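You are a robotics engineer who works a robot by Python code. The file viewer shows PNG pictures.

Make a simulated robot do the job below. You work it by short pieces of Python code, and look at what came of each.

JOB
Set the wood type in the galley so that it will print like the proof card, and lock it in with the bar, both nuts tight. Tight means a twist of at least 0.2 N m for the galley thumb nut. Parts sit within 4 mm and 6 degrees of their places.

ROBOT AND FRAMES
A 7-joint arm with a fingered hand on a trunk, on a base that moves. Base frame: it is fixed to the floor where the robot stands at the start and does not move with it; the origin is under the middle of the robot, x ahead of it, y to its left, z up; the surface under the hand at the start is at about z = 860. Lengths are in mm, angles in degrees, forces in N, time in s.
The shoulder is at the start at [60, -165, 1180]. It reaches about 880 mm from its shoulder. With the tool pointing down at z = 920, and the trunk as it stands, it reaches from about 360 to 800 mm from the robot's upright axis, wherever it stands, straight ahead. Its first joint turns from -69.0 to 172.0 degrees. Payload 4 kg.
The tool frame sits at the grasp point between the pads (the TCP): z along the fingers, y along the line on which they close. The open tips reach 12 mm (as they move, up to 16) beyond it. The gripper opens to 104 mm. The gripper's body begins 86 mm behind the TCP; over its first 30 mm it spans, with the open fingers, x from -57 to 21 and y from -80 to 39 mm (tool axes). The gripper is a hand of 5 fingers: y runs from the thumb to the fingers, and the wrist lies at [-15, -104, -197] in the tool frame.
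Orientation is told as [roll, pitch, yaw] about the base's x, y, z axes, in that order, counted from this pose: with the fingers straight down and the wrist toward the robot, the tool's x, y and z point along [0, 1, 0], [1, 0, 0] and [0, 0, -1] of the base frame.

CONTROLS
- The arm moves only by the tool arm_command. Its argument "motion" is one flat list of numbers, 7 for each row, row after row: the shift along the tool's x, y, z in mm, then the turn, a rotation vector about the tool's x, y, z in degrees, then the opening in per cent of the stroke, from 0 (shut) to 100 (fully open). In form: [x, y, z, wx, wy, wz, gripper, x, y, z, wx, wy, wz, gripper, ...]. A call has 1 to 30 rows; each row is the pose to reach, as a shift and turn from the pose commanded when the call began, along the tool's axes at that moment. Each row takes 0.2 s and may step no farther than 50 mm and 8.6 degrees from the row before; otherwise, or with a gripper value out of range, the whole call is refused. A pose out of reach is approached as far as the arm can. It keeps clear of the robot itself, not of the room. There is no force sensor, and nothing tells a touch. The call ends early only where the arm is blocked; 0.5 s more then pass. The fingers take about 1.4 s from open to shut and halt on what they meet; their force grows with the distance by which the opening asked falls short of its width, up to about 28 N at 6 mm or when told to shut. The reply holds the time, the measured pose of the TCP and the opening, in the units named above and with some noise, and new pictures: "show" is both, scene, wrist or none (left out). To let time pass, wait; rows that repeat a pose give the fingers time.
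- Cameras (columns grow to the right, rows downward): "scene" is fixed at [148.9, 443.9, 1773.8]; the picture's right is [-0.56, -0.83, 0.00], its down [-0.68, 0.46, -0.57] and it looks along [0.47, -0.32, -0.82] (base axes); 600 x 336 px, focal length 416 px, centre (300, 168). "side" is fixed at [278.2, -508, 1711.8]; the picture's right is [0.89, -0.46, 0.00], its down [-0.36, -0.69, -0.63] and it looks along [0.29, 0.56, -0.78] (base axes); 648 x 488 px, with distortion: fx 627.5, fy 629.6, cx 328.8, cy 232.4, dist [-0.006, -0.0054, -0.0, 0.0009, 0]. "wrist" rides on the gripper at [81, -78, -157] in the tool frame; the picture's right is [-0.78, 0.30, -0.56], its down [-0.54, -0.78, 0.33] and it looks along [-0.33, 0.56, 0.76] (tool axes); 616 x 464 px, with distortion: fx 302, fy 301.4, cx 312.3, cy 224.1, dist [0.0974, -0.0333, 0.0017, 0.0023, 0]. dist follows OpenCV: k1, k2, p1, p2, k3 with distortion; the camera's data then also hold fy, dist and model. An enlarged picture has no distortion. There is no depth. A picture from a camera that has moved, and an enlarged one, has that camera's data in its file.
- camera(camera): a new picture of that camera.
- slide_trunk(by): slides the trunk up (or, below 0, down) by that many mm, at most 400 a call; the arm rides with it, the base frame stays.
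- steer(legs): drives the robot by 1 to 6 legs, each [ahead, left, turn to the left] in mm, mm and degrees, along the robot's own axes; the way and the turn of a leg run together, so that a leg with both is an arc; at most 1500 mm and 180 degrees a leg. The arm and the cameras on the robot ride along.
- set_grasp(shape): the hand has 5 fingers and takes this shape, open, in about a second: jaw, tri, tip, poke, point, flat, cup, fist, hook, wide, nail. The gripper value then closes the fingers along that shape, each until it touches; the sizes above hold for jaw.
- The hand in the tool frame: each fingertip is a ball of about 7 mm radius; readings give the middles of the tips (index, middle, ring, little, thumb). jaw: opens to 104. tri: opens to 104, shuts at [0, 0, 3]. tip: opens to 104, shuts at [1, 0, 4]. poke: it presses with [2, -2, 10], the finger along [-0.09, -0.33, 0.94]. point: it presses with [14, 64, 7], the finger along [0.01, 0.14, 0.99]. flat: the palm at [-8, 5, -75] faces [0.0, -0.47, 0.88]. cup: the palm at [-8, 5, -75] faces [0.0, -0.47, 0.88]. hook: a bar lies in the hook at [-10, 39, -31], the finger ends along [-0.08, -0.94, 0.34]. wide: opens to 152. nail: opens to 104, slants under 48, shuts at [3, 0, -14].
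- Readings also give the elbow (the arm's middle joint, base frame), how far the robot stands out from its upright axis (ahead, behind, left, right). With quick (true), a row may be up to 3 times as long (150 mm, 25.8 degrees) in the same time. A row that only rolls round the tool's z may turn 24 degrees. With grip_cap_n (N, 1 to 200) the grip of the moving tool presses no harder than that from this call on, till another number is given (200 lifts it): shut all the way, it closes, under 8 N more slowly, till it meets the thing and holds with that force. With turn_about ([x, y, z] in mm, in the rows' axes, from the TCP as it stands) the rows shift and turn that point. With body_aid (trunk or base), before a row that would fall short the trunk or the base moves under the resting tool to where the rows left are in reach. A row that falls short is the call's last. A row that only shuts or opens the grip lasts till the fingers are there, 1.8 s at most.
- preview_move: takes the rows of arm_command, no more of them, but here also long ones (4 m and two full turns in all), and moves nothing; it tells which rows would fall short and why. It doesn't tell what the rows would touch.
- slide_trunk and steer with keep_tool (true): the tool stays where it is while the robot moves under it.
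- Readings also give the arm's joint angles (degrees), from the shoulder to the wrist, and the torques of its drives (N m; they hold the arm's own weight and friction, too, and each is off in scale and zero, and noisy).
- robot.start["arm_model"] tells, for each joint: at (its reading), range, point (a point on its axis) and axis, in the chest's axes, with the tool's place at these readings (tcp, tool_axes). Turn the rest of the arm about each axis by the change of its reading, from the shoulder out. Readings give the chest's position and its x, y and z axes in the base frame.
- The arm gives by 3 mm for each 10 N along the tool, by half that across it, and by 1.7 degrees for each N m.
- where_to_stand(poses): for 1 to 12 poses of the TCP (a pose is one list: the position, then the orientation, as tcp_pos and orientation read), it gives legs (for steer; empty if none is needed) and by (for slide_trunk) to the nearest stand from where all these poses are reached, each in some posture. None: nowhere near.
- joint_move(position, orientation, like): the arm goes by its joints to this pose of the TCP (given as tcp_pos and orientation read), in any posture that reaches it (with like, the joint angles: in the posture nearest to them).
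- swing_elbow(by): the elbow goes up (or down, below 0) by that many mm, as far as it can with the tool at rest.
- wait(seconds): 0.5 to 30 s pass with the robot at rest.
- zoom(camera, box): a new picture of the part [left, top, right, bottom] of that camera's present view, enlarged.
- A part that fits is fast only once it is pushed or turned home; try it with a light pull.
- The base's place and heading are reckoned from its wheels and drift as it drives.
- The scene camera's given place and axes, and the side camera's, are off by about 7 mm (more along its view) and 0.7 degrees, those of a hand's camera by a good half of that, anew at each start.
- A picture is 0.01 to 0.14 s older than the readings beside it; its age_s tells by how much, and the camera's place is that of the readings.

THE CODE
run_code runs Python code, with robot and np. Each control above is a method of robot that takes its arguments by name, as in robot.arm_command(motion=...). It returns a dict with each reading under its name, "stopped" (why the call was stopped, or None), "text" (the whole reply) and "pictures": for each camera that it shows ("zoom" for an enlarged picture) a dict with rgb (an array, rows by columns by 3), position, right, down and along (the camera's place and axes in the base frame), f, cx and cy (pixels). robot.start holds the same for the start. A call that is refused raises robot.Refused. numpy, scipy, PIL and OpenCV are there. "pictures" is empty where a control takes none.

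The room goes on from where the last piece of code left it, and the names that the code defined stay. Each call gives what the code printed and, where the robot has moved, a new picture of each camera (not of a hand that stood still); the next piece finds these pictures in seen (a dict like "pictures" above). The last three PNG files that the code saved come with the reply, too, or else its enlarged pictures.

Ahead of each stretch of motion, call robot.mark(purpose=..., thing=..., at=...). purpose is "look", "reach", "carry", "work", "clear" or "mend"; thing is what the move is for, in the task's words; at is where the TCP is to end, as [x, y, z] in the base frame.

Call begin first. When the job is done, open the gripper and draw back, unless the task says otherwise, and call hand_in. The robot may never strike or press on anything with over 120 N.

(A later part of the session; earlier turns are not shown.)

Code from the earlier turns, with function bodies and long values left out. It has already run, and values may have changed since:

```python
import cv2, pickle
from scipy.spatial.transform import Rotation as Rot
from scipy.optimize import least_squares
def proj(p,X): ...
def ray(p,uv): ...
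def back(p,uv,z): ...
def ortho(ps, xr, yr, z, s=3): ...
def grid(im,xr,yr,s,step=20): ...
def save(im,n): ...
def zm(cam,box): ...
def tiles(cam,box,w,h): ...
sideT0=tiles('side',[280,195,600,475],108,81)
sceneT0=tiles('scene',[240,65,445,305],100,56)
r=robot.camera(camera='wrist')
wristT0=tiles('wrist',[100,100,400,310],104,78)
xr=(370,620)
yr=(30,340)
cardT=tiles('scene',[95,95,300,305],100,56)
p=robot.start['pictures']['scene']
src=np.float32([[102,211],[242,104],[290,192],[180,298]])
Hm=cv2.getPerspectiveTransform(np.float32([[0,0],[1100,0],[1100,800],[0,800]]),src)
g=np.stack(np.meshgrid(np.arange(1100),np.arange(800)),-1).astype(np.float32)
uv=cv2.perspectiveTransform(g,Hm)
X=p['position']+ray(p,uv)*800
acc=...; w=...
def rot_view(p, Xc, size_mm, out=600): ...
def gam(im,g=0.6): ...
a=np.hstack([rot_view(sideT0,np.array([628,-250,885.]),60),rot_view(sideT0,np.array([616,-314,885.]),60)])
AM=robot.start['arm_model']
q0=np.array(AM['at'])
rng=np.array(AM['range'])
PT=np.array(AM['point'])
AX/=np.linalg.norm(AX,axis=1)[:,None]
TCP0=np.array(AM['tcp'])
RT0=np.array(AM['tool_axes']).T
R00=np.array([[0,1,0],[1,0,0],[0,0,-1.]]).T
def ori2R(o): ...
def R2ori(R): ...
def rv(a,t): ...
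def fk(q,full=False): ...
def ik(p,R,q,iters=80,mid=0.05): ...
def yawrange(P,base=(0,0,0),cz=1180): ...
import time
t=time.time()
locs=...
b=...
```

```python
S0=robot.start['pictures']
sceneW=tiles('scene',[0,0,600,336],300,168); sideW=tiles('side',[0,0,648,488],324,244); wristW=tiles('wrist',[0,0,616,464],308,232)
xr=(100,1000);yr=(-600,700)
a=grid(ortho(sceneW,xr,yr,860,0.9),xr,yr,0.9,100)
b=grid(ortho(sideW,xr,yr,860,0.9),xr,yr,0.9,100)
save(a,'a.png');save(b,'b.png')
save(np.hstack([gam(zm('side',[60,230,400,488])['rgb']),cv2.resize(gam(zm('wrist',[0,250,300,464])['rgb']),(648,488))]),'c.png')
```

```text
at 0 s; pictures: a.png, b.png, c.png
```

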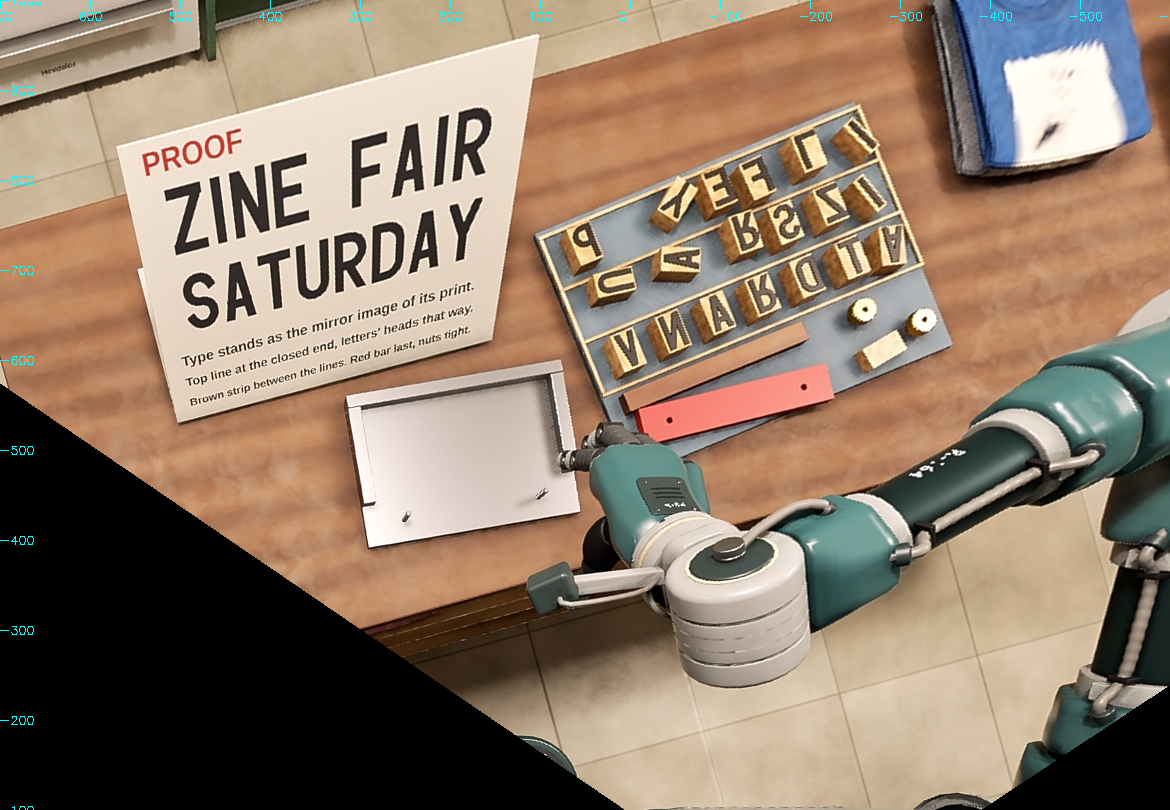

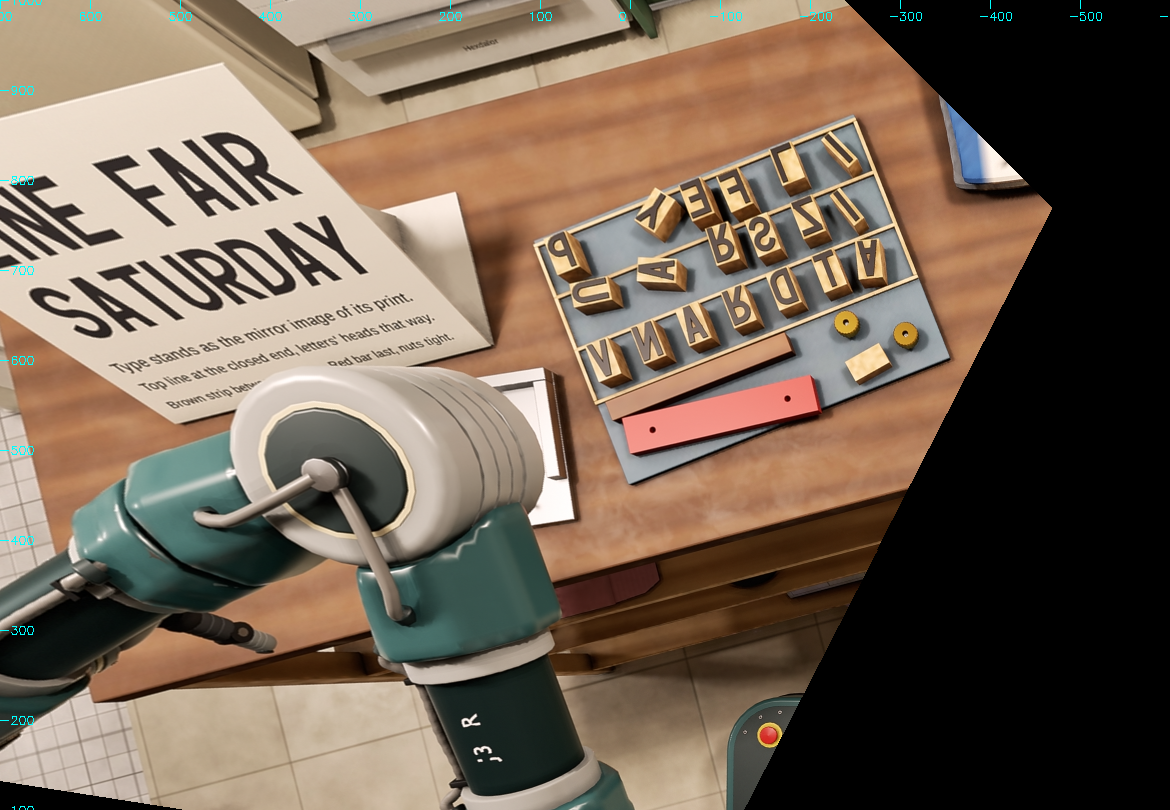

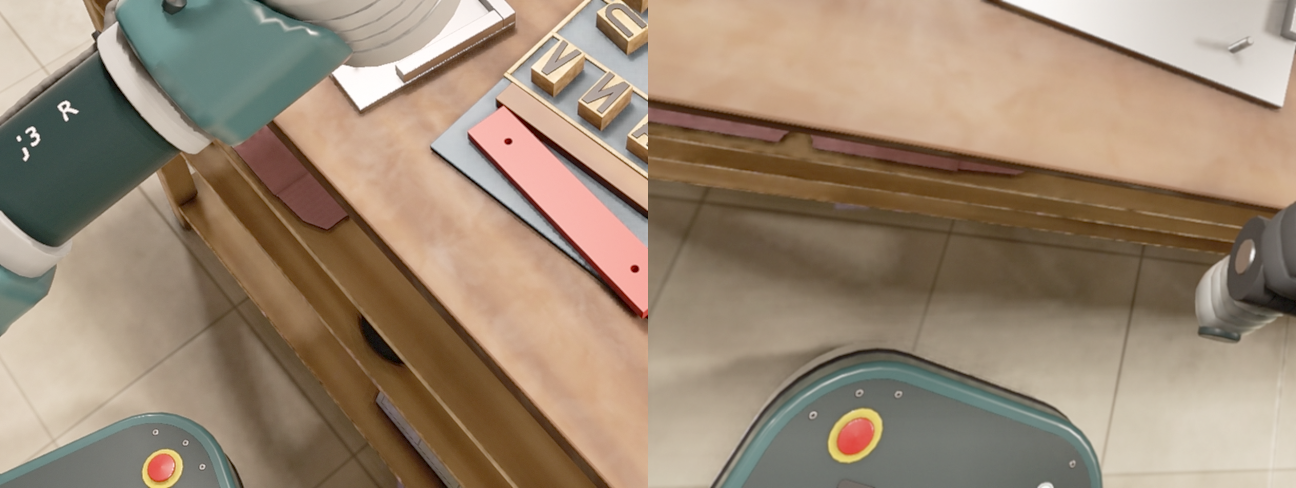

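```python
from scipy.ndimage import map_coordinates, gaussian_filter1d
CORR={'side':np.zeros(6),'scene':np.zeros(6),'wrist':np.zeros(6)}
class View:
    def __init__(s,cam,ts,epoch=0):
        s.cam=cam; s.ts=ts if isinstance(ts,list) else [ts]; p=s.ts[0]; s.epoch=epoch
        s.p0=np.array(p['position'],float); M=np.array([p['right'],p['down'],p['along']],float).T
        U,_,Vt=np.linalg.svd(M); s.R0=U@Vt; s.own=np.zeros(6)
    def pose(s,c=None,own=None):
        c=CORR[s.cam] if c is None else c; own=s.own if own is None else own
        p=s.p0+s.R0@c[:3]; R=s.R0@Rot.from_rotvec(np.radians(c[3:])).as_matrix()
        if own.any():
            Ro=Rot.from_rotvec(np.radians(own[3:])).as_matrix(); piv=getattr(s,'piv',s.p0)
            p=piv+Ro@(p-piv)+own[:3]; R=Ro@R
        return p,R
    def pics(s):
        p,R=s.pose(); return [dict(t,position=p,right=R[:,0],down=R[:,1],along=R[:,2]) for t in s.ts]
    def sample(s,X):
        X=np.asarray(X,float); out=np.full(X.shape[:-1]+(3,),np.nan); best=np.zeros(X.shape[:-1])
        for q in s.pics():
            u=proj(q,X); H,W=q['rgb'].shape[:2]
            m=np.minimum(np.minimum(u[...,0]-1,W-2-u[...,0]),np.minimum(u[...,1]-1,H-2-u[...,1]))
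            m=np.where((m>0)&(((X-q['position'])@q['along'])>0),m+q['f'],0)
            k=m>best
            if k.any():
                for ch in range(3): out[...,ch][k]=map_coordinates(q['rgb'][...,ch],[u[...,1][k]-PXO,u[...,0][k]-PXO],order=1,output=float)
                best[k]=m[k]
        return out
PXO=0.5
def edge_obs(v,A,B,w=1.5,nseg=6,trim=0.12,step=0.08,thr=12,sign=0,sig=0.22):
    p,R=v.pose(); e=B-A; L=np.linalg.norm(e); e=e/L
    n=np.cross(e,(A+B)/2-p); n/=np.linalg.norm(n)
    t=np.linspace(trim,1-trim,nseg*6); o=np.arange(-w-0.6,w+0.601,step)
    X=A+t[:,None,None]*L*e+o[None,:,None]*n
    C=v.sample(X).reshape(nseg,6,len(o),3).mean(1); tm=t.reshape(nseg,6).mean(1); out=[]
    for k in range(nseg):
        if np.isnan(C[k]).any(): continue
        g3=gaussian_filter1d(C[k],sig/step,axis=0,order=1)/step
        g=np.linalg.norm(g3,axis=1)
        if sign: g=g*(np.sign(g3.sum(1))==sign)
        gw=g*np.exp(-0.5*(o/w)**2)*(np.abs(o)<=w); i=int(gw.argmax())
        while 0<i<len(o)-1 and max(g[i-1],g[i+1])>g[i]: i+=1 if g[i+1]>g[i-1] else -1
        if g[i]<thr or i in(0,len(o)-1): continue
        d=0.5*(g[i-1]-g[i+1])/(g[i-1]-2*g[i]+g[i+1]-1e-9)
        Xm=A+tm[k]*L*e+(o[i]+d*step)*n; c=R.T@(Xm-p); out.append(c/np.linalg.norm(c))
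    return np.array(out).reshape(-1,3)
def edge_res(p,R,A,B,rays):
    N=np.cross(A-p,B-p); N/=np.linalg.norm(N); return (rays@(R.T@N))*np.linalg.norm((A+B)/2-p)
def box_pts(x,y,yaw,L,W,z0,z1):
    c,s=np.cos(np.radians(yaw)),np.sin(np.radians(yaw))
    P=[(x+a*L/2*c-b*W/2*s,y+a*L/2*s+b*W/2*c) for a,b in((1,1),(1,-1),(-1,-1),(-1,1))]
    return np.array([(a,b,z1) for a,b in P]+[(a,b,z0) for a,b in P])
def box_edges(P,cam,top_only=False):
    E=[(i,(i+1)%4) for i in range(4)]
    if top_only: return E
    c=P[:4].mean(0)
    for i in range(4):
        j=(i+1)%4; m=(P[i]+P[j])/2; n=m-c; n/=np.linalg.norm(n); d=cam-m
        if n@d/np.linalg.norm(d)>0.17: E.append((i+4,j+4))
    return E
Vside=View('side',sideT0); Vscene=View('scene',sceneT0); Vw0=View('wrist',wristT0)
init=dict(P=(148,405,21),Y=(430,278,147),E=(556,245,21),F=(669,217,21),L=(828,137,201),I2=(985,95,40),U=(237,522,-79),A2=(436,458,88),R1=(634,378,201),S=(753,350,21),Z=(889,297,21),I1=(1006,268,33),V=(277,725,21),N=(411,672,21),A1=(545,617,21),R2=(680,565,201),D=(814,511,21),T=(952,460,21),A3=(1070,425,183),SP=(1067,733,-60))
# coarse point adjustment first
def o2r(v,px,xr,yr,s,z):
    X=np.array([xr[1]-px[1]/s,yr[1]-px[0]/s,z]); c=v.R0.T@(X-v.p0); return c/np.linalg.norm(c)
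A_=((450,850),(-350,110),2.8,888); G_=((370,620),(30,340),4,865)
pts={ # name: (z group, obs)
'h1':('bar',[(Vside,(422.5,938),A_),(Vscene,(388.5,921),A_)]),
'h2':('bar',[(Vside,(828,844.5),A_),(Vscene,(793,821),A_)]),
'n1':('nut',[(Vside,(1003.5,614.5),A_),(Vscene,(978,587),A_)]),
'n2':('nut',[(Vside,(1182,649),A_),(Vscene,(1157,618.5),A_)]),
'y':('blk',[(Vside,(431,210),A_),(Vscene,(414,186),A_)]),
'i':('blk',[(Vside,(984,211),A_),(Vscene,(972,179),A_)]),
'p':('blk',[(Vside,(134,471),A_),(Vscene,(119,456),A_)]),
'v':('blk',[(Vside,(262,788),A_),(Vscene,(251,777),A_)]),
'a':('blk',[(Vside,(1103,363),A_),(Vscene,(1090,331),A_)]),
'l':('blk',[(Vside,(813,201),A_),(Vscene,(797,174),A_)]),
'g1':('wall',[(Vside,(96,751),A_),(Vscene,(1044,88),G_),(Vw0,(1003,60),G_)]),
'g2':('wall',[(Vscene,(95,249),G_),(Vw0,(33,211),G_)]),
'g3':('wall',[(Vscene,(1000,153),G_),(Vw0,(960,127),G_),(Vside,(64,796),A_)]),
'g4':('gal',[(Vscene,(195,918),G_),(Vw0,(149,905),G_)]),
'g5':('gal',[(Vscene,(1128,760),G_),(Vw0,(1082,758),G_)]),
's1':('stud',[(Vscene,(371.5,768),G_),(Vw0,(300.5,743.5),G_)]),
's2':('stud',[(Vscene,(979,664.5),G_),(Vw0,(933,645),G_)])}
gs=['bar','nut','blk','wall','gal','stud']; names=list(pts)
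def f(x):
    C=dict(side=x[:6],scene=x[6:12],wrist=x[12:18]); z=dict(zip(gs,x[18:24])); r=[]
    for k,n in enumerate(names):
        X=np.r_[x[24+2*k:26+2*k],z[pts[n][0]]]
        for v,px,o in pts[n][1]:
            p,R=v.pose(C[v.cam]); d=R.T@(X-p); r+=list(np.cross(d,o2r(v,px,*o))/0.4)
    r+=list(x[:6]/[6,6,10,.6,.6,.6])+list(x[6:12]/[6,6,10,.6,.6,.6])+list(x[12:18]/[3,3,4,.35,.35,.35]); return np.array(r)
x0=np.r_[np.zeros(18),np.full(6,880.),np.tile([600,0.],len(names))]
s=least_squares(f,x0); x=s.x; print(s.cost,x[:18].reshape(3,6),dict(zip(gs,x[18:24].round(1))))
for k,n in enumerate(names): print(n,x[24+2*k:26+2*k])
CORR.update(side=x[:6].copy(),scene=x[6:12].copy(),wrist=x[12:18].copy()); ZG=dict(zip(gs,x[18:24])); PP={n:x[24+2*k:26+2*k] for k,n in enumerate(names)}
```

```text
14.862211120541152 [[-0.65 -3.01  7.04  0.17  0.04 -0.37]
 [-5.51 -3.4  -4.73 -0.44  0.01  0.46]
 [ 0.53  2.38  0.74 -0.23 -0.04 -0.24]] {'bar': np.float64(875.0), 'nut': np.float64(878.1), 'blk': np.float64(883.5), 'wall': np.float64(876.1), 'gal': np.float64(861.0), 'stud': np.float64(886.1)}
h1 [523.18 -26.8 ]
h2 [ 557.83 -173.11]
n1 [ 640.03 -237.37]
n2 [ 627.95 -301.67]
y [782.61 -32.64]
i [ 782.79 -231.38]
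p [687.76  73.15]
v [573.14  26.23]
a [ 728.3  -273.93]
l [ 785.88 -169.68]
g1 [590.29  91.68]
g2 [553.19 326.08]
g3 [574.07 102.57]
g4 [391.21 300.09]
g5 [428.76  65.39]
s1 [421.04 260.79]
s2 [444.77 112.13]
at 0 s; pictures: none, as the robot has not moved
```

```python
def tfm(x,y,yaw):
    c,s=np.cos(np.radians(yaw)),np.sin(np.radians(yaw)); return lambda a,b,z: np.array([x+a*c-b*s,y+a*s+b*c,z])
PAR={}
PAR.update(zt=861.5,zb=883.5,L=42.,W=26.,WI=13.,WS=24.,zsp=879.,zstrip=875.,zbar=875.,Lst=207.,Wst=22.,Lbar=206.,Wbar=39.,
           zg=861.,zw=875.,gW=105.5,gT=13.,gD=107.,gF=156.,gx=560.,gy=208.,gyaw=9.,zs=886.,sD=127.,sW=75.,znut=878.,hb=75.,hbo=0.)
def side_px2xy(px,z):
    p,R=Vside.pose(); d=R@o2r(Vside,px,*A_); return (p+d*(z-p[2])/d[2])[:2]
for k,(c,r,yaw) in init.items():
    xy=side_px2xy((c,r),883.5 if k!='SP' else 879); PAR[k+'.x'],PAR[k+'.y'],PAR[k+'.a']=xy[0],xy[1],yaw
xy=side_px2xy((560,778),875); PAR['ST.x'],PAR['ST.y'],PAR['ST.a']=xy[0],xy[1],21.
xy=(PP['h1']+PP['h2'])/2; PAR['BAR.x'],PAR['BAR.y'],PAR['BAR.a']=xy[0],xy[1],13.3
PAR['gx'],PAR['gy']=557.8,207.
for k in('n1','n2'): PAR[k+'.x'],PAR[k+'.y']=PP[k]
def dims(k,P):
    if k=='ST': return P['Wst'],P['Lst'],P['zstrip']-P['zt']
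    if k=='BAR': return P['Wbar'],P['Lbar'],P['zbar']-P['zt']
    if k=='SP': return P['L'],P['WS'],P['zsp']-P['zt']
    return P['L'],(P['WI'] if k[0]=='I' else P['W']),P['zb']-P['zt']
def obj_pts(k,P):
    if k=='G':
        T=tfm(P['gx'],P['gy'],P['gyaw']); w,t,D,F,zw,zg=P['gW'],P['gT'],P['gD'],P['gF'],P['zw'],P['zg']
        return np.array([T(t,w+t,zw),T(t,-w-t,zw),T(0,w,zw),T(0,-w,zw),T(-D,w,zw),T(-D,-w,zw),T(-D,w+t,zw),T(-D,-w-t,zw),
           T(-F,w+t,zg),T(-F,-w-t,zg),T(-D,w+t,zg),T(-D,-w-t,zg),T(0,w,zg),T(0,-w,zg),T(-D,-w,zg),T(-D,w,zg)])
    L,W,h=dims(k,P); z0=P['zg'] if k.endswith('g') else P['zt']
    return box_pts(P[k+'.x'],P[k+'.y'],P[k+'.a'],L,W,z0,z0+h)
GE=[(0,1),(2,3),(2,4),(3,5),(0,6),(1,7),(4,6),(5,7),(8,9),(8,10),(9,11)]
def draw(v,objs,xr,yr,s,z,P=None,obs=None):
    P=P or PAR; im=ortho(v.pics(),xr,yr,z,s); p,R=v.pose()
    def px(X):
        d=X-p; Y=p+d*(z-p[2])/d[2]; return (int(((yr[1]-Y[1])*s)*16),int(((xr[1]-Y[0])*s)*16))
    for k in objs:
        Q=obj_pts(k,P)
        for i,j in (GE if k=='G' else box_edges(Q,p)): cv2.line(im,px(Q[i]),px(Q[j]),(0,255,0),1,cv2.LINE_AA,4)
    return grid(im,xr,yr,s)
objs=list(init)+['ST','BAR','G']
xr=(470,850);yr=(-330,110)
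save(draw(Vside,objs,xr,yr,2.8,883),'a.png');save(draw(Vscene,objs,xr,yr,2.8,883),'b.png');save(draw(Vw0,['G'],(370,620),(30,340),4,870),'c.png')
```

```text
at 0 s; pictures: a.png, b.png, c.png
```

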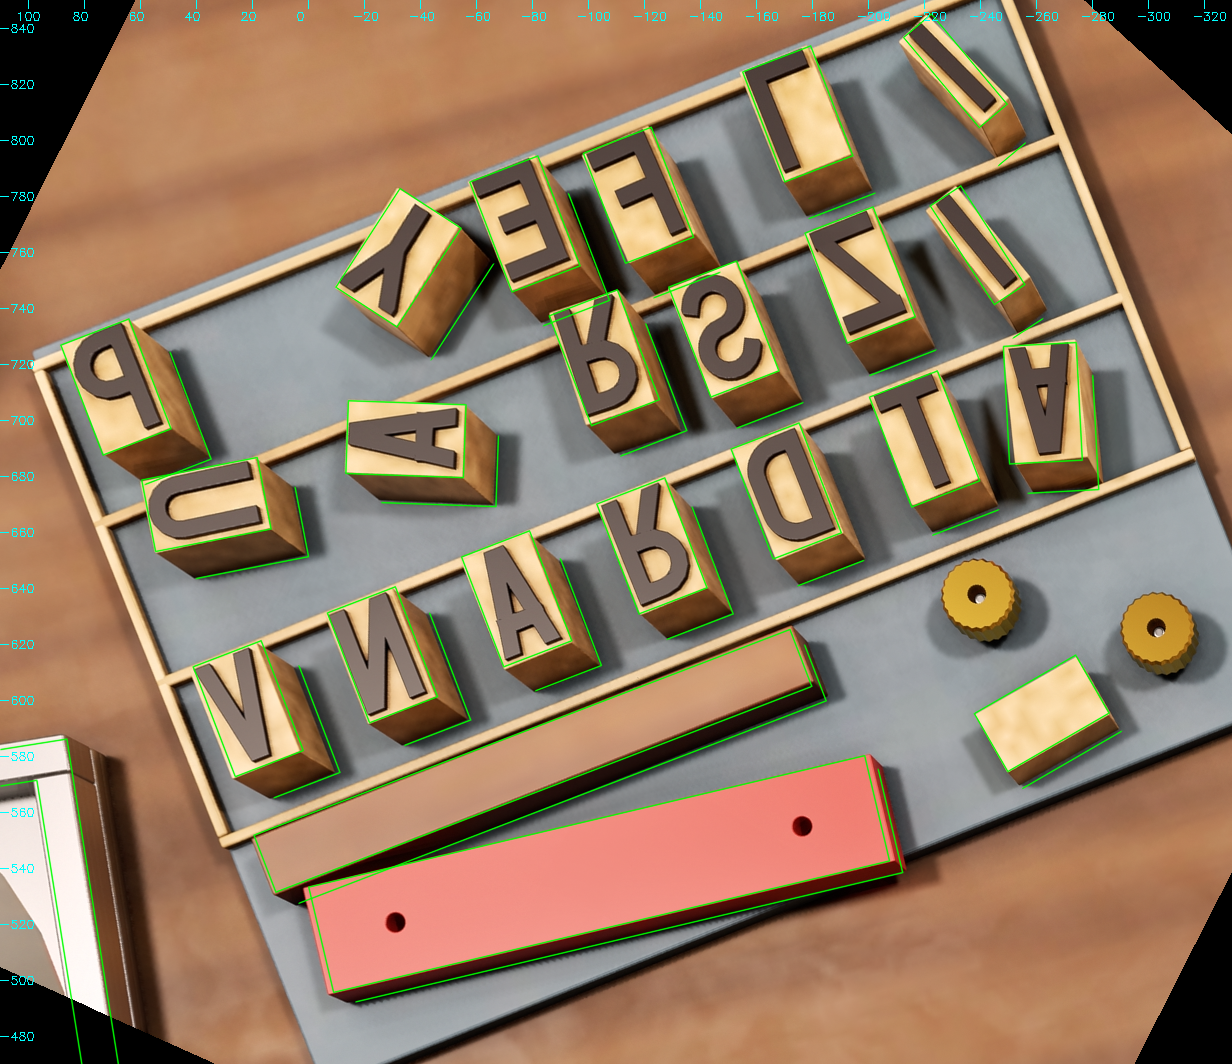

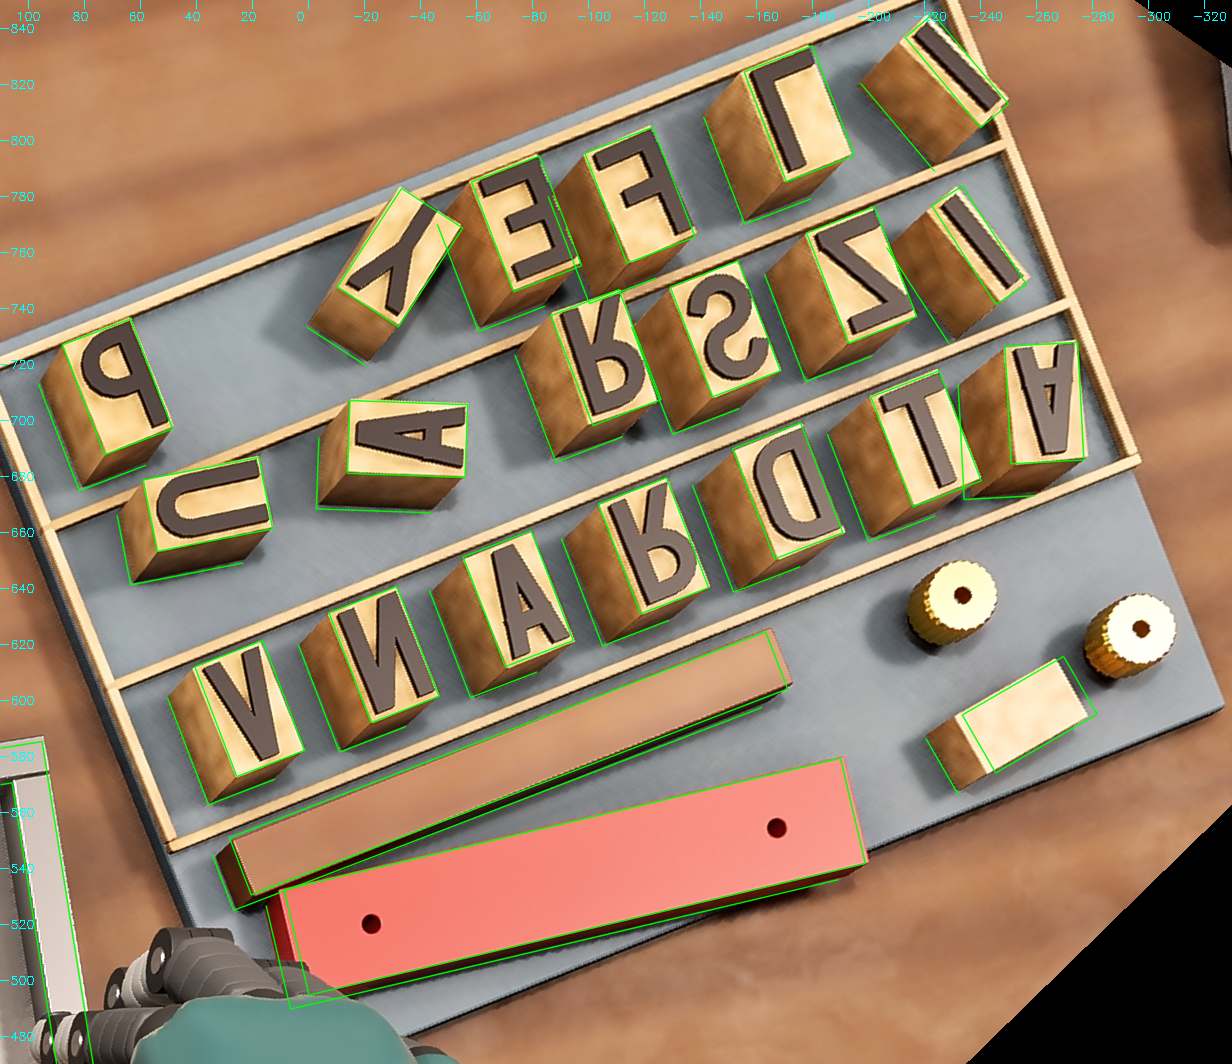

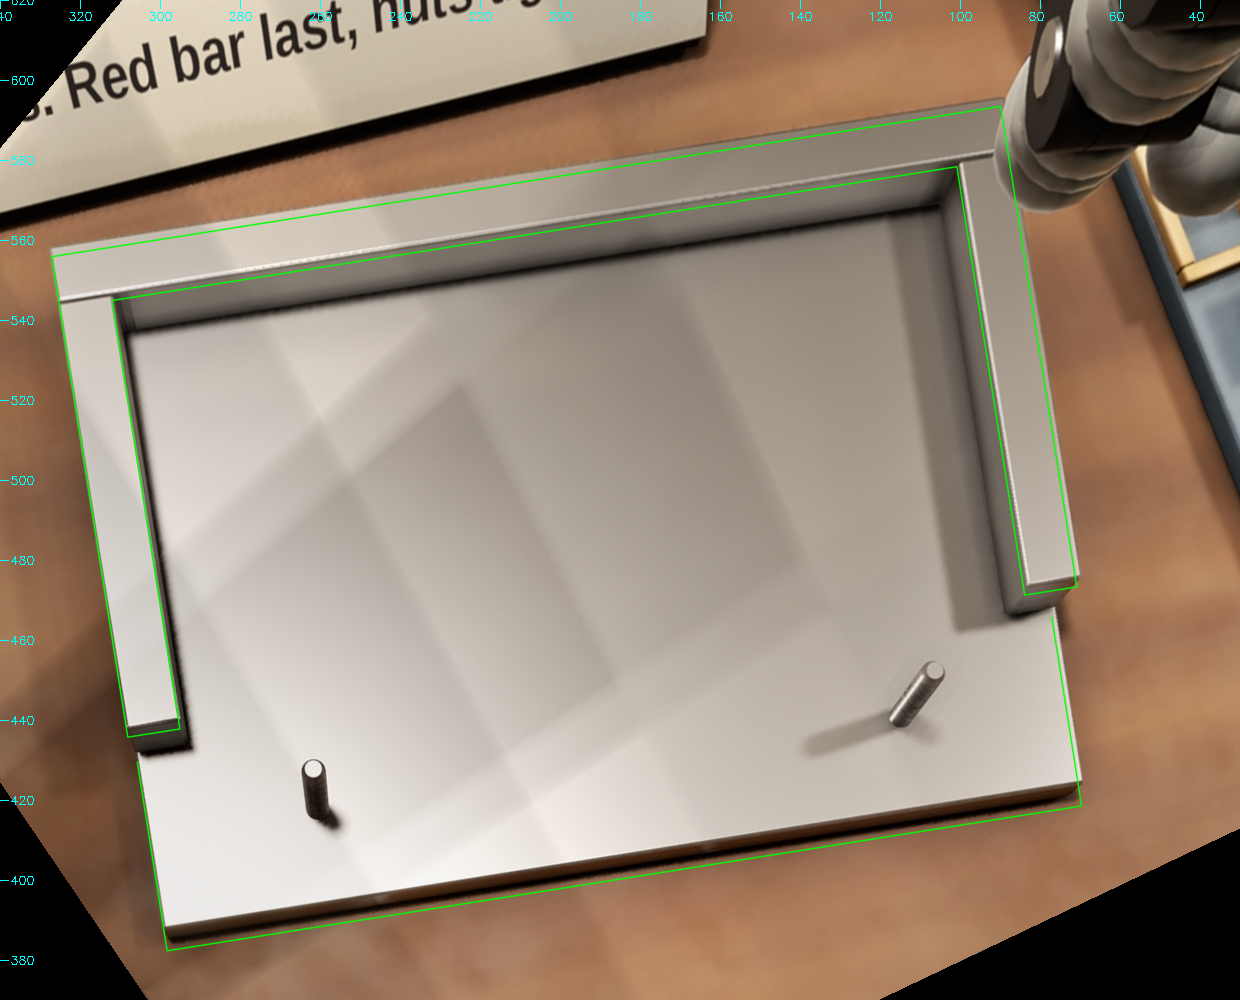

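```python
from scipy.sparse import lil_matrix
PAR.update(gx=559.,gF=151.,gD=106.,Lbar=209.,Lst=209.,Wbar=39.5,Wst=23.,zt=862.5,zsp=881.,zw=876.)
def collect(v,objs,w=1.2,P=None,bottom=True):
    P=P or PAR; p,R=v.pose(); O=[]
    for k in objs:
        Q=obj_pts(k,P); c=Q[:4].mean(0)
        for i,j in (GE if k=='G' else box_edges(Q,p,not bottom)):
            sign=0
            if k not in('G','ST','BAR') and i<4:
                n=np.cross(Q[j]-Q[i],(Q[i]+Q[j])/2-p); sign=1 if n@(c-Q[i])>0 else -1
            L=np.linalg.norm(Q[i]-Q[j])
            r=edge_obs(v,Q[i],Q[j],w=w,nseg=int(np.clip(L/6,2,12)),sign=sign)
            if len(r): O.append(('e',v,k,i,j,r,1.0 if (i<4 or k=='G') else 0.5))
    return O
def ppt(n,P):
    if n in('s1','s2'): return tfm(P['gx'],P['gy'],P['gyaw'])(-P['sD'],P['sW']*(1 if n=='s1' else -1),P['zs'])
    if n in('h1','h2'): return tfm(P['BAR.x'],P['BAR.y'],P['BAR.a'])(P['hbo'],P['hb']*(1 if n=='h1' else -1),P['zbar'])
    return np.array([P[n+'.x'],P[n+'.y'],P.get(n+'.z',P['znut'])])
def circ_obs(v,X,r,w=1.0,it=3,thr=10,sign=0,verbose=False):
    p,R=v.pose(); X=np.array(X,float); th=np.linspace(0,2*np.pi,48,endpoint=False); step=0.06; o=np.arange(-w-0.4,w+0.4,step)
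    U=np.stack([np.cos(th),np.sin(th),0*th],1)
    for _ in range(it):
        C=v.sample(X+(r+o)[None,:,None]*U[:,None,:])
        if np.isnan(C).any(): return None
        g3=gaussian_filter1d(C,0.15/step,axis=1,order=1)/step; g=np.linalg.norm(g3,axis=2)
        if sign: g=g*(np.sign(g3.sum(2))==sign)
        g=g*(np.abs(o)<=w); i=g.argmax(1); ok=g.max(1)>thr
        if ok.sum()<12: return None
        rr=r+o[i][ok]; A=np.c_[U[ok,:2],np.ones(ok.sum())]
        s=least_squares(lambda z:A@z-rr,[0,0,r],loss='cauchy',f_scale=0.12).x; X[:2]+=s[:2]; r=s[2]
    c=R.T@(X-p)
    return c/np.linalg.norm(c),X,r,np.median(np.abs(A@s-rr))
SIG=dict(side=np.array([6,6,10,.6,.6,.6]),scene=np.array([6,6,10,.6,.6,.6]),wrist=np.array([3,3,4,.35,.35,.35]))
def solve(O,free,cams,P=None,pri={},owns=[],own_sig=np.array([.3,.3,.3,.06,.06,.06]),verbose=True,fs=0.15):
    P=PAR if P is None else P; nf=len(free); nc=len(cams)
    x0=np.r_[[P[k] for k in free],np.concatenate([CORR[c] for c in cams]) if cams else [],np.concatenate([v.own for v in owns]) if owns else []]
    views={id(o[1]):o[1] for o in O}
    def f(x):
        Pn=dict(P); Pn.update(zip(free,x[:nf])); C=dict(CORR)
        for i,c in enumerate(cams): C[c]=x[nf+6*i:nf+6*i+6]
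        ow={id(v):x[nf+6*nc+6*i:nf+6*nc+6*i+6] for i,v in enumerate(owns)}
        poses={i:v.pose(C[v.cam],ow.get(i)) for i,v in views.items()}; cache={}; r=[]
        for o in O:
            p,R=poses[id(o[1])]
            if o[0]=='e':
                if o[2] not in cache: cache[o[2]]=obj_pts(o[2],Pn)
                Q=cache[o[2]]; e=edge_res(p,R,Q[o[3]],Q[o[4]],o[5])/fs; wt=o[6]
            else:
                d=R.T@(ppt(o[2],Pn)-p); e=(d-o[3]*(d[2]/o[3][2]))[:2]/fs; wt=o[4]
            r.append(wt*np.sign(e)*np.sqrt(np.log1p(e*e)))
        r+=[C[c]/SIG[c] for c in cams]+[ow[id(v)]/getattr(v,'sig',own_sig) for v in owns]+[np.array([(Pn[k]-m)/s for k,(m,s) in pri.items()])]+[(x[:nf]-x0[:nf])/30]
        return np.concatenate(r)
    s=least_squares(f,x0,x_scale='jac',max_nfev=25); x=s.x
    P.update(zip(free,map(float,x[:nf])))
    for i,c in enumerate(cams): CORR[c]=x[nf+6*i:nf+6*i+6].copy()
    for i,v in enumerate(owns): v.own=x[nf+6*nc+6*i:nf+6*nc+6*i+6].copy()
    if verbose:
        e=np.concatenate([edge_res(*o[1].pose(),*obj_pts(o[2],P)[[o[3],o[4]]],o[5]) for o in O if o[0]=='e'] or [[0]])
        print('n',len(e),'med',np.median(np.abs(e)).round(3),'frac>0.4',(np.abs(e)>0.4).mean().round(2),'cost',round(s.cost,1))
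    return s
PAR['sD']=126.5
def pobs(v,n,r,w=1.0,wt=3,sign=0):
    c=circ_obs(v,ppt(n,PAR),r,w,sign=sign)
    if c is None: return []
    print(v.cam,n,c[1],round(c[2],2),round(c[3],2)); return [('p',v,n,c[0],wt)]
tray=list(init)+['ST','BAR']
free=[k for k in PAR]
t=time.time()
for w in(1.8,0.8):
    O0=collect(Vside,tray,w)+collect(Vscene,tray+['G'],w)+collect(Vw0,['G'],w)
    for v in(Vside,Vscene):
        for n,r in(('h1',3.4),('h2',3.4),('n1',3.2),('n2',3.2)): O0+=pobs(v,n,r,w,sign=1)
    for v in(Vw0,Vscene):
        for n in('s1','s2'): O0+=pobs(v,n,2.1,w,sign=-1)
    solve(O0,free,['side','scene','wrist'])
    print({k:round(v,2) for k,v in PAR.items() if '.' not in k},CORR,time.time()-t)
save(draw(Vside,objs,xr,yr,2.8,883),'a.png');save(draw(Vscene,objs,xr,yr,2.8,883),'b.png');save(draw(Vw0,['G'],(370,620),(30,340),4,870),'c.png')
```

```text
side h1 [523.11 -26.71 875.  ] 3.57 0.03
side h2 [ 557.79 -173.36  875.  ] 3.57 0.03
side n1 [ 640.22 -237.23  878.  ] 3.33 0.03
side n2 [ 628.18 -301.72  878.  ] 3.34 0.04
scene h1 [523.12 -26.66 875.  ] 3.52 0.04
scene h2 [ 557.67 -172.79  875.  ] 3.57 0.08
scene n1 [ 639.86 -237.41  878.  ] 3.14 0.08
scene n2 [ 627.83 -301.47  878.  ] 3.11 0.1
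wrist s1 [420.96 260.88 886.  ] 2.03 0.03
wrist s2 [444.49 112.08 886.  ] 1.95 0.04
scene s1 [420.8  260.92 886.  ] 2.03 0.05
scene s2 [444.58 112.32 886.  ] 1.98 0.05
n 1515 med 0.052 frac>0.4 0.08 cost 304.9
{'zt': 866.05, 'zb': 886.62, 'L': 41.47, 'W': 25.64, 'WI': 13.73, 'WS': 23.61, 'zsp': 879.38, 'zstrip': 879.28, 'zbar': 877.57, 'Lst': 205.58, 'Wst': 20.88, 'Lbar': 206.92, 'Wbar': 38.73, 'zg': 873.32, 'zw': 886.67, 'gW': 103.31, 'gT': 12.72, 'gD': 103.73, 'gF': 148.02, 'gx': 553.26, 'gy': 207.31, 'gyaw': 9.1, 'zs': 896.95, 'sD': 125.24, 'sW': 73.59, 'znut': 881.58, 'hb': 74.22, 'hbo': 0.05} {'side': array([-1.47,  1.76, 20.43,  0.46, -0.04, -0.42]), 'scene': array([-6.33, -2.28,  6.93, -0.43,  0.2 ,  0.39]), 'wrist': array([ 2.63,  1.06, -0.89, -0.22, -0.07, -0.32])} 92.41697120666504
side h1 [521.35 -25.56 877.57] 3.53 0.0
side h2 [ 555.52 -170.05  877.57] 3.52 0.0
side n1 [ 636.14 -233.12  881.58] 3.28 0.0
side n2 [ 624.27 -296.51  881.58] 3.29 0.05
scene h1 [521.42 -25.67 877.57] 3.48 0.05
scene h2 [ 555.57 -170.1   877.57] 3.52 0.05
scene n1 [ 636.11 -233.18  881.58] 3.09 0.06
scene n2 [ 624.28 -296.48  881.58] 3.09 0.11
wrist s1 [417.97 260.23 896.95] 1.99 0.01
wrist s2 [441.21 114.82 896.95] 1.9 0.05
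scene s1 [417.97 260.13 896.95] 1.98 0.06
scene s2 [441.19 114.9  896.95] 1.92 0.06
n 1490 med 0.051 frac>0.4 0.06 cost 228.3
{'zt': 867.82, 'zb': 888.36, 'L': 41.35, 'W': 25.56, 'WI': 13.69, 'WS': 23.54, 'zsp': 881.25, 'zstrip': 881.11, 'zbar': 879.35, 'Lst': 204.93, 'Wst': 20.85, 'Lbar': 206.34, 'Wbar': 38.62, 'zg': 875.12, 'zw': 888.43, 'gW': 102.99, 'gT': 12.71, 'gD': 103.35, 'gF': 147.57, 'gx': 551.69, 'gy': 207.59, 'gyaw': 9.11, 'zs': 898.65, 'sD': 124.85, 'sW': 73.37, 'znut': 883.37, 'hb': 74.01, 'hbo': 0.04} {'side': array([-2.82,  0.52, 21.95,  0.44, -0.06, -0.4 ]), 'scene': array([-6.07, -1.65,  7.73, -0.42,  0.22,  0.39]), 'wrist': array([ 2.76,  1.25, -1.85, -0.22, -0.08, -0.33])} 132.6940460205078
at 0 s; pictures: a.png, b.png, c.png
```

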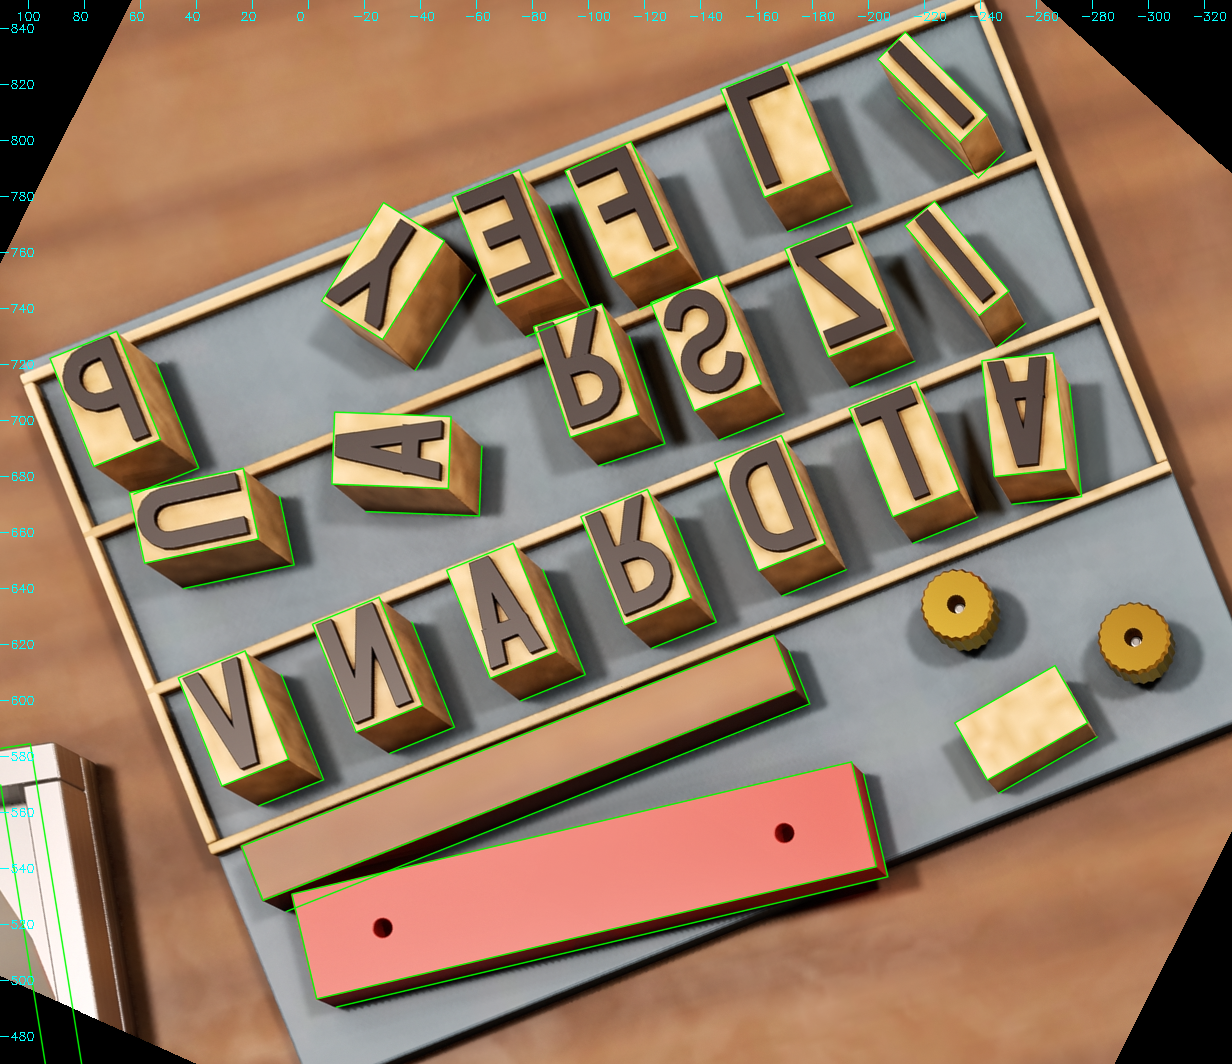

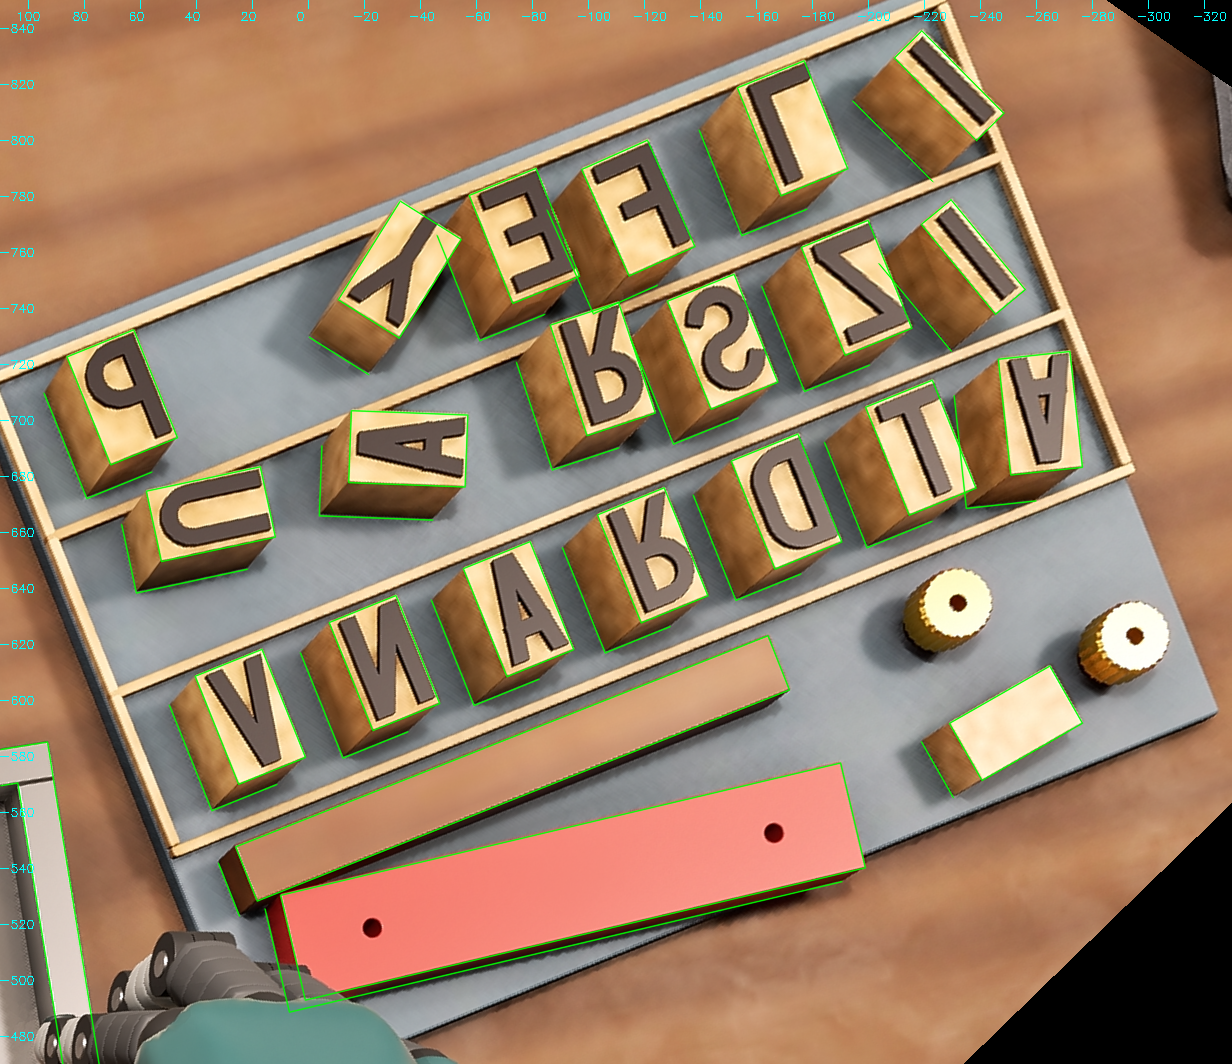

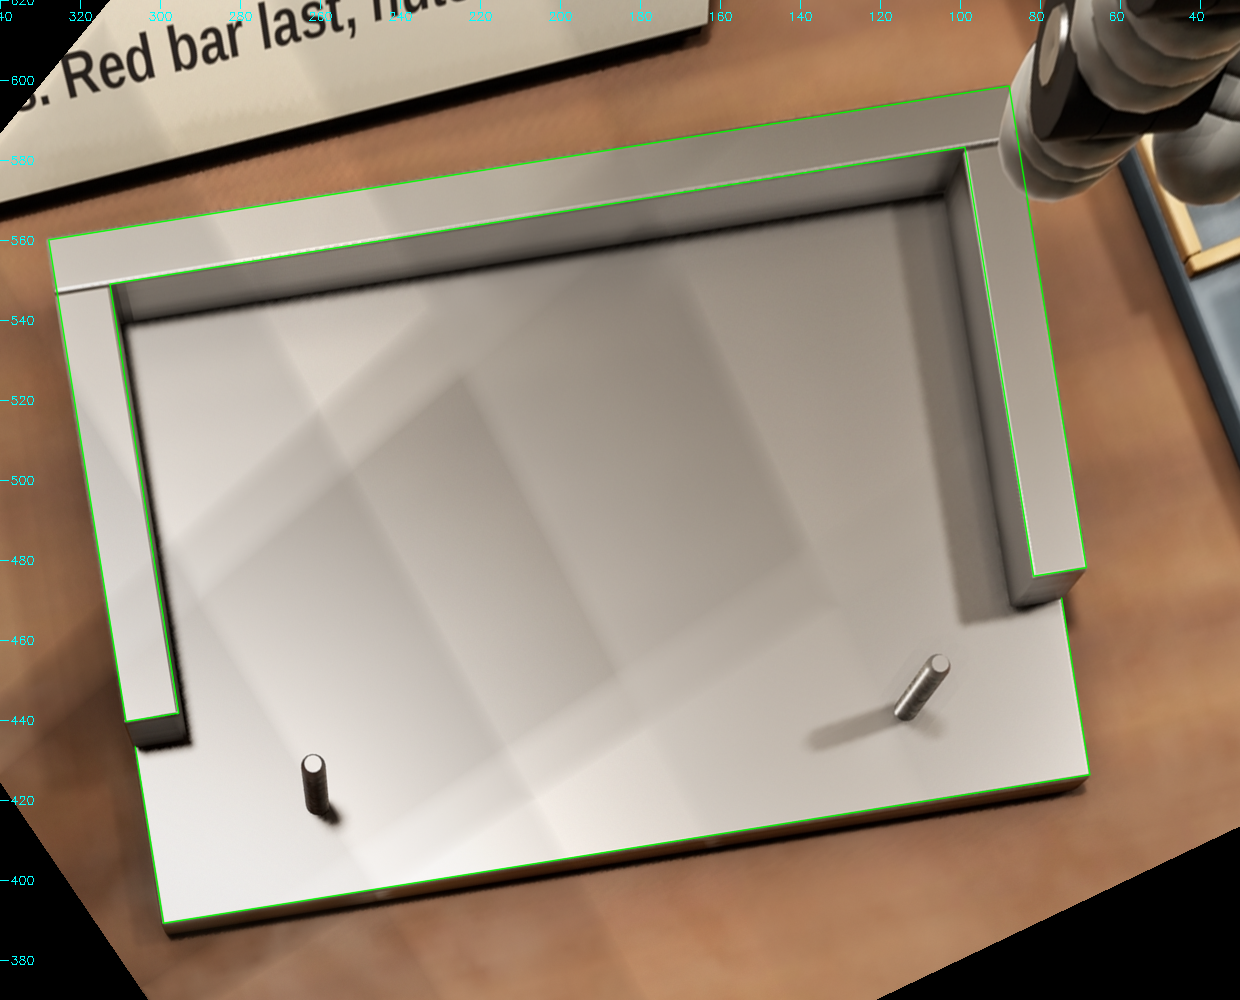

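```python
def solve(O,free,cams,P=None,pri={},owns=[],own_sig=np.array([.3,.3,.3,.06,.06,.06]),verbose=True,fs=0.15,iters=8,extra=None,fsig=30):
    P=PAR if P is None else P; nf=len(free); nc=len(cams)
    x0=np.r_[[P[k] for k in free],np.concatenate([CORR[c] for c in cams]) if cams else [],np.concatenate([v.own for v in owns]) if owns else []]
    vl=list({id(o[1]):o[1] for o in O}.values()); vi={id(v):i for i,v in enumerate(vl)}
    Oe=[o for o in O if o[0]=='e']; Op=[o for o in O if o[0]=='p']
    ol=sorted({o[2] for o in Oe}); oi={k:i for i,k in enumerate(ol)}
    if Oe:
        idx=np.array([(vi[id(o[1])],oi[o[2]],o[3],o[4]) for o in Oe for _ in o[5]]); rays=np.vstack([o[5] for o in Oe]); wte=np.array([o[6] for o in Oe for _ in o[5]])
    else: wte=np.zeros(0)
    wt=np.r_[wte,[o[4] for o in Op for _ in(0,1)]]; D0={}
    def f(x):
        Pn=dict(P); Pn.update(zip(free,x[:nf])); C=dict(CORR)
        for i,c in enumerate(cams): C[c]=x[nf+6*i:nf+6*i+6]
        ow={id(v):x[nf+6*nc+6*i:nf+6*nc+6*i+6] for i,v in enumerate(owns)}
        poses=[v.pose(C[v.cam],ow.get(id(v))) for v in vl]; r=[]
        if Oe:
            Q=np.zeros((len(ol),16,3))
            for i,k in enumerate(ol): q=obj_pts(k,Pn); Q[i,:len(q)]=q
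            pp=np.array([a for a,b in poses])[idx[:,0]]; RR=np.array([b for a,b in poses])[idx[:,0]]
            A=Q[idx[:,1],idx[:,2]]-pp; B=Q[idx[:,1],idx[:,3]]-pp; N=np.cross(A,B); N/=np.linalg.norm(N,axis=1)[:,None]
            if 'e' not in D0: D0['e']=np.linalg.norm((A+B)/2,axis=1)
            r.append(np.einsum('nij,nj,ni->n',RR,rays,N)*D0['e'])
        for k,o in enumerate(Op):
            p,R=poses[vi[id(o[1])]]; d=R.T@(ppt(o[2],Pn)-p); D=np.linalg.norm(d); D0.setdefault(k,D); r.append((d/D-o[3])[:2]*D0[k])
        pr=[C[c]/SIG[c] for c in cams]+[ow[id(v)]/getattr(v,'sig',own_sig) for v in owns]+[np.array([(Pn[k]-m)/s for k,(m,s) in pri.items()])]+[(x[:nf]-x0[:nf])/fsig]
        if extra: pr.append(np.array(extra(Pn)))
        return np.concatenate(r)/fs,np.concatenate(pr)
    x=x0.copy()
    for it in range(iters):
        e,pr=f(x); Je=np.zeros((len(e),len(x))); Jp=np.zeros((len(pr),len(x)))
        if it<3 or it%3==0:
            for i in range(len(x)):
                x2=x.copy(); x2[i]+=1e-4; e2,p2=f(x2); Je[:,i]=(e2-e)/1e-4; Jp[:,i]=(p2-pr)/1e-4
            JJ=(Je,Jp)
        Je,Jp=JJ; dx=np.zeros(len(x))
        for k in range(6):
            sc=max(1,6/(1+it*6+k)); ee=e+Je@dx; w=wt**2/(1+(ee/sc)**2)
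            H=Je.T@(Je*w[:,None])+Jp.T@Jp; dx=-np.linalg.solve(H,Je.T@(w*e)+Jp.T@pr)
        x+=dx
        if np.abs(dx).max()<2e-3: break
    P.update(zip(free,map(float,x[:nf])))
    for i,c in enumerate(cams): CORR[c]=x[nf+6*i:nf+6*i+6].copy()
    for i,v in enumerate(owns): v.own=x[nf+6*nc+6*i:nf+6*nc+6*i+6].copy()
    e,pr=f(x); e=e*fs; sd=np.sqrt(np.diag(np.linalg.inv(H)))
    if verbose: print('n',len(e),'med',np.median(np.abs(e)).round(3),'frac>0.4',(np.abs(e)>0.4).mean().round(2),'prior',(pr@pr).round(1),'it',it)
    return dict(sd=sd,e=e,sdp=dict(zip(free,sd)))
ex0=lambda P:[(P['hb']-P['sW'])/0.05,(P['zg']-P['zt']-1.5)/2]
t=time.time(); s=solve(O0,free,['side','scene','wrist'],pri={'L':(42,0.2)},extra=ex0)
print({k:round(v,2) for k,v in PAR.items() if '.' not in k},CORR,time.time()-t)
for k in tray: print(k,[round(PAR[k+e],1) for e in('.x','.y','.a')])
```

```text
n 1514 med 0.049 frac>0.4 0.06 prior 9.4 it 4
{'zt': 865.43, 'zb': 886.25, 'L': 41.94, 'W': 25.92, 'WI': 13.88, 'WS': 23.87, 'zsp': 879.05, 'zstrip': 878.9, 'zbar': 877.13, 'Lst': 207.81, 'Wst': 21.15, 'Lbar': 209.24, 'Wbar': 39.16, 'zg': 865.36, 'zw': 878.97, 'gW': 105.31, 'gT': 12.99, 'gD': 105.69, 'gF': 150.9, 'gx': 556.64, 'gy': 207.76, 'gyaw': 9.11, 'zs': 889.42, 'sD': 127.66, 'sW': 75.03, 'znut': 881.19, 'hb': 75.05, 'hbo': 0.04} {'side': array([-1.38,  0.89,  9.82,  0.45, -0.05, -0.4 ]), 'scene': array([-8.34, -2.39, -4.45, -0.43,  0.21,  0.39]), 'wrist': array([ 0.82,  2.26, -2.04, -0.23, -0.08, -0.33])} 0.6973531246185303
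P [708.7, 69.0, 22.1]
Y [754.7, -30.9, 147.9]
E [766.8, -75.8, 22.0]
F [776.9, -116.8, 24.0]
L [805.6, -172.3, 202.0]
I2 [820.9, -228.7, 44.8]
U [666.7, 37.1, -77.9]
A2 [690.2, -34.0, 87.8]
R1 [718.9, -104.0, 198.4]
S [728.7, -147.1, 22.0]
Z [748.1, -195.4, 22.1]
I1 [759.2, -237.4, 39.5]
V [593.7, 22.9, 21.9]
N [613.1, -25.4, 22.0]
A1 [632.5, -73.7, 22.0]
R2 [651.8, -122.0, 202.1]
D [671.2, -170.1, 22.1]
T [690.6, -218.5, 22.0]
A3 [703.0, -261.5, 186.2]
SP [594.9, -258.4, -60.3]
ST [578.6, -75.8, 21.6]
BAR [538.3, -98.8, 13.3]
at 0 s; pictures: none, as the robot has not moved
```

```python
VsW=View('side',sideW);VcW=View('scene',sceneW);VwW=View('wrist',wristW)
def orthoR(v,ang,nr,tr,z,s):
    c,sn=np.cos(np.radians(ang)),np.sin(np.radians(ang))
    a=np.arange(nr[1],nr[0],-1/s)[:,None]; b=np.arange(tr[1],tr[0],-1/s)[None,:]
    X=np.stack([a*c-b*sn,a*sn+b*c,z+0*(a+b)],-1); return grid(np.nan_to_num(v.sample(X)).astype(np.uint8),nr,tr,s)
ims=[gam(orthoR(v,14.3,(200,390),(-350,250),861,2)) for v in(VsW,VcW,VwW)]
save(np.vstack(ims),'a.png')
for v in(VsW,VcW,VwW):
    p,_=v.pose(); print(v.cam,p[0]*np.cos(np.radians(14.3))+p[1]*np.sin(np.radians(14.3)),p[2])
def tri(obs):
    A=np.zeros((3,3));b=np.zeros(3)
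    for p,d in obs: M=np.eye(3)-np.outer(d,d);A+=M;b+=M@p
    return np.linalg.solve(A,b)
W_=((100,1000),(-600,700),0.9,860)
def rr(v,px,o): p,R=v.pose(); return p,R@o2r(v,px,*o)
print('card top right',tri([rr(VcW,(539,35),W_),rr(VsW,(222,64),W_)]),'bottom right',tri([rr(VcW,(491,340),W_),rr(VsW,(493,345),W_)]),'bottom left',tri([rr(VcW,(179,422),W_),rr(VsW,(177,423),W_)]))
```

```text
side 146.70939482368829 1703.6112042069105
scene 259.8152131928926 1778.8239661288985
wrist 317.3418906367793 1248.9537450556825
card top right [ 748.42  195.95 1097.22] bottom right [619.04 162.3  860.19] bottom left [530.12 509.82 863.15]
at 0 s; pictures: a.png
```

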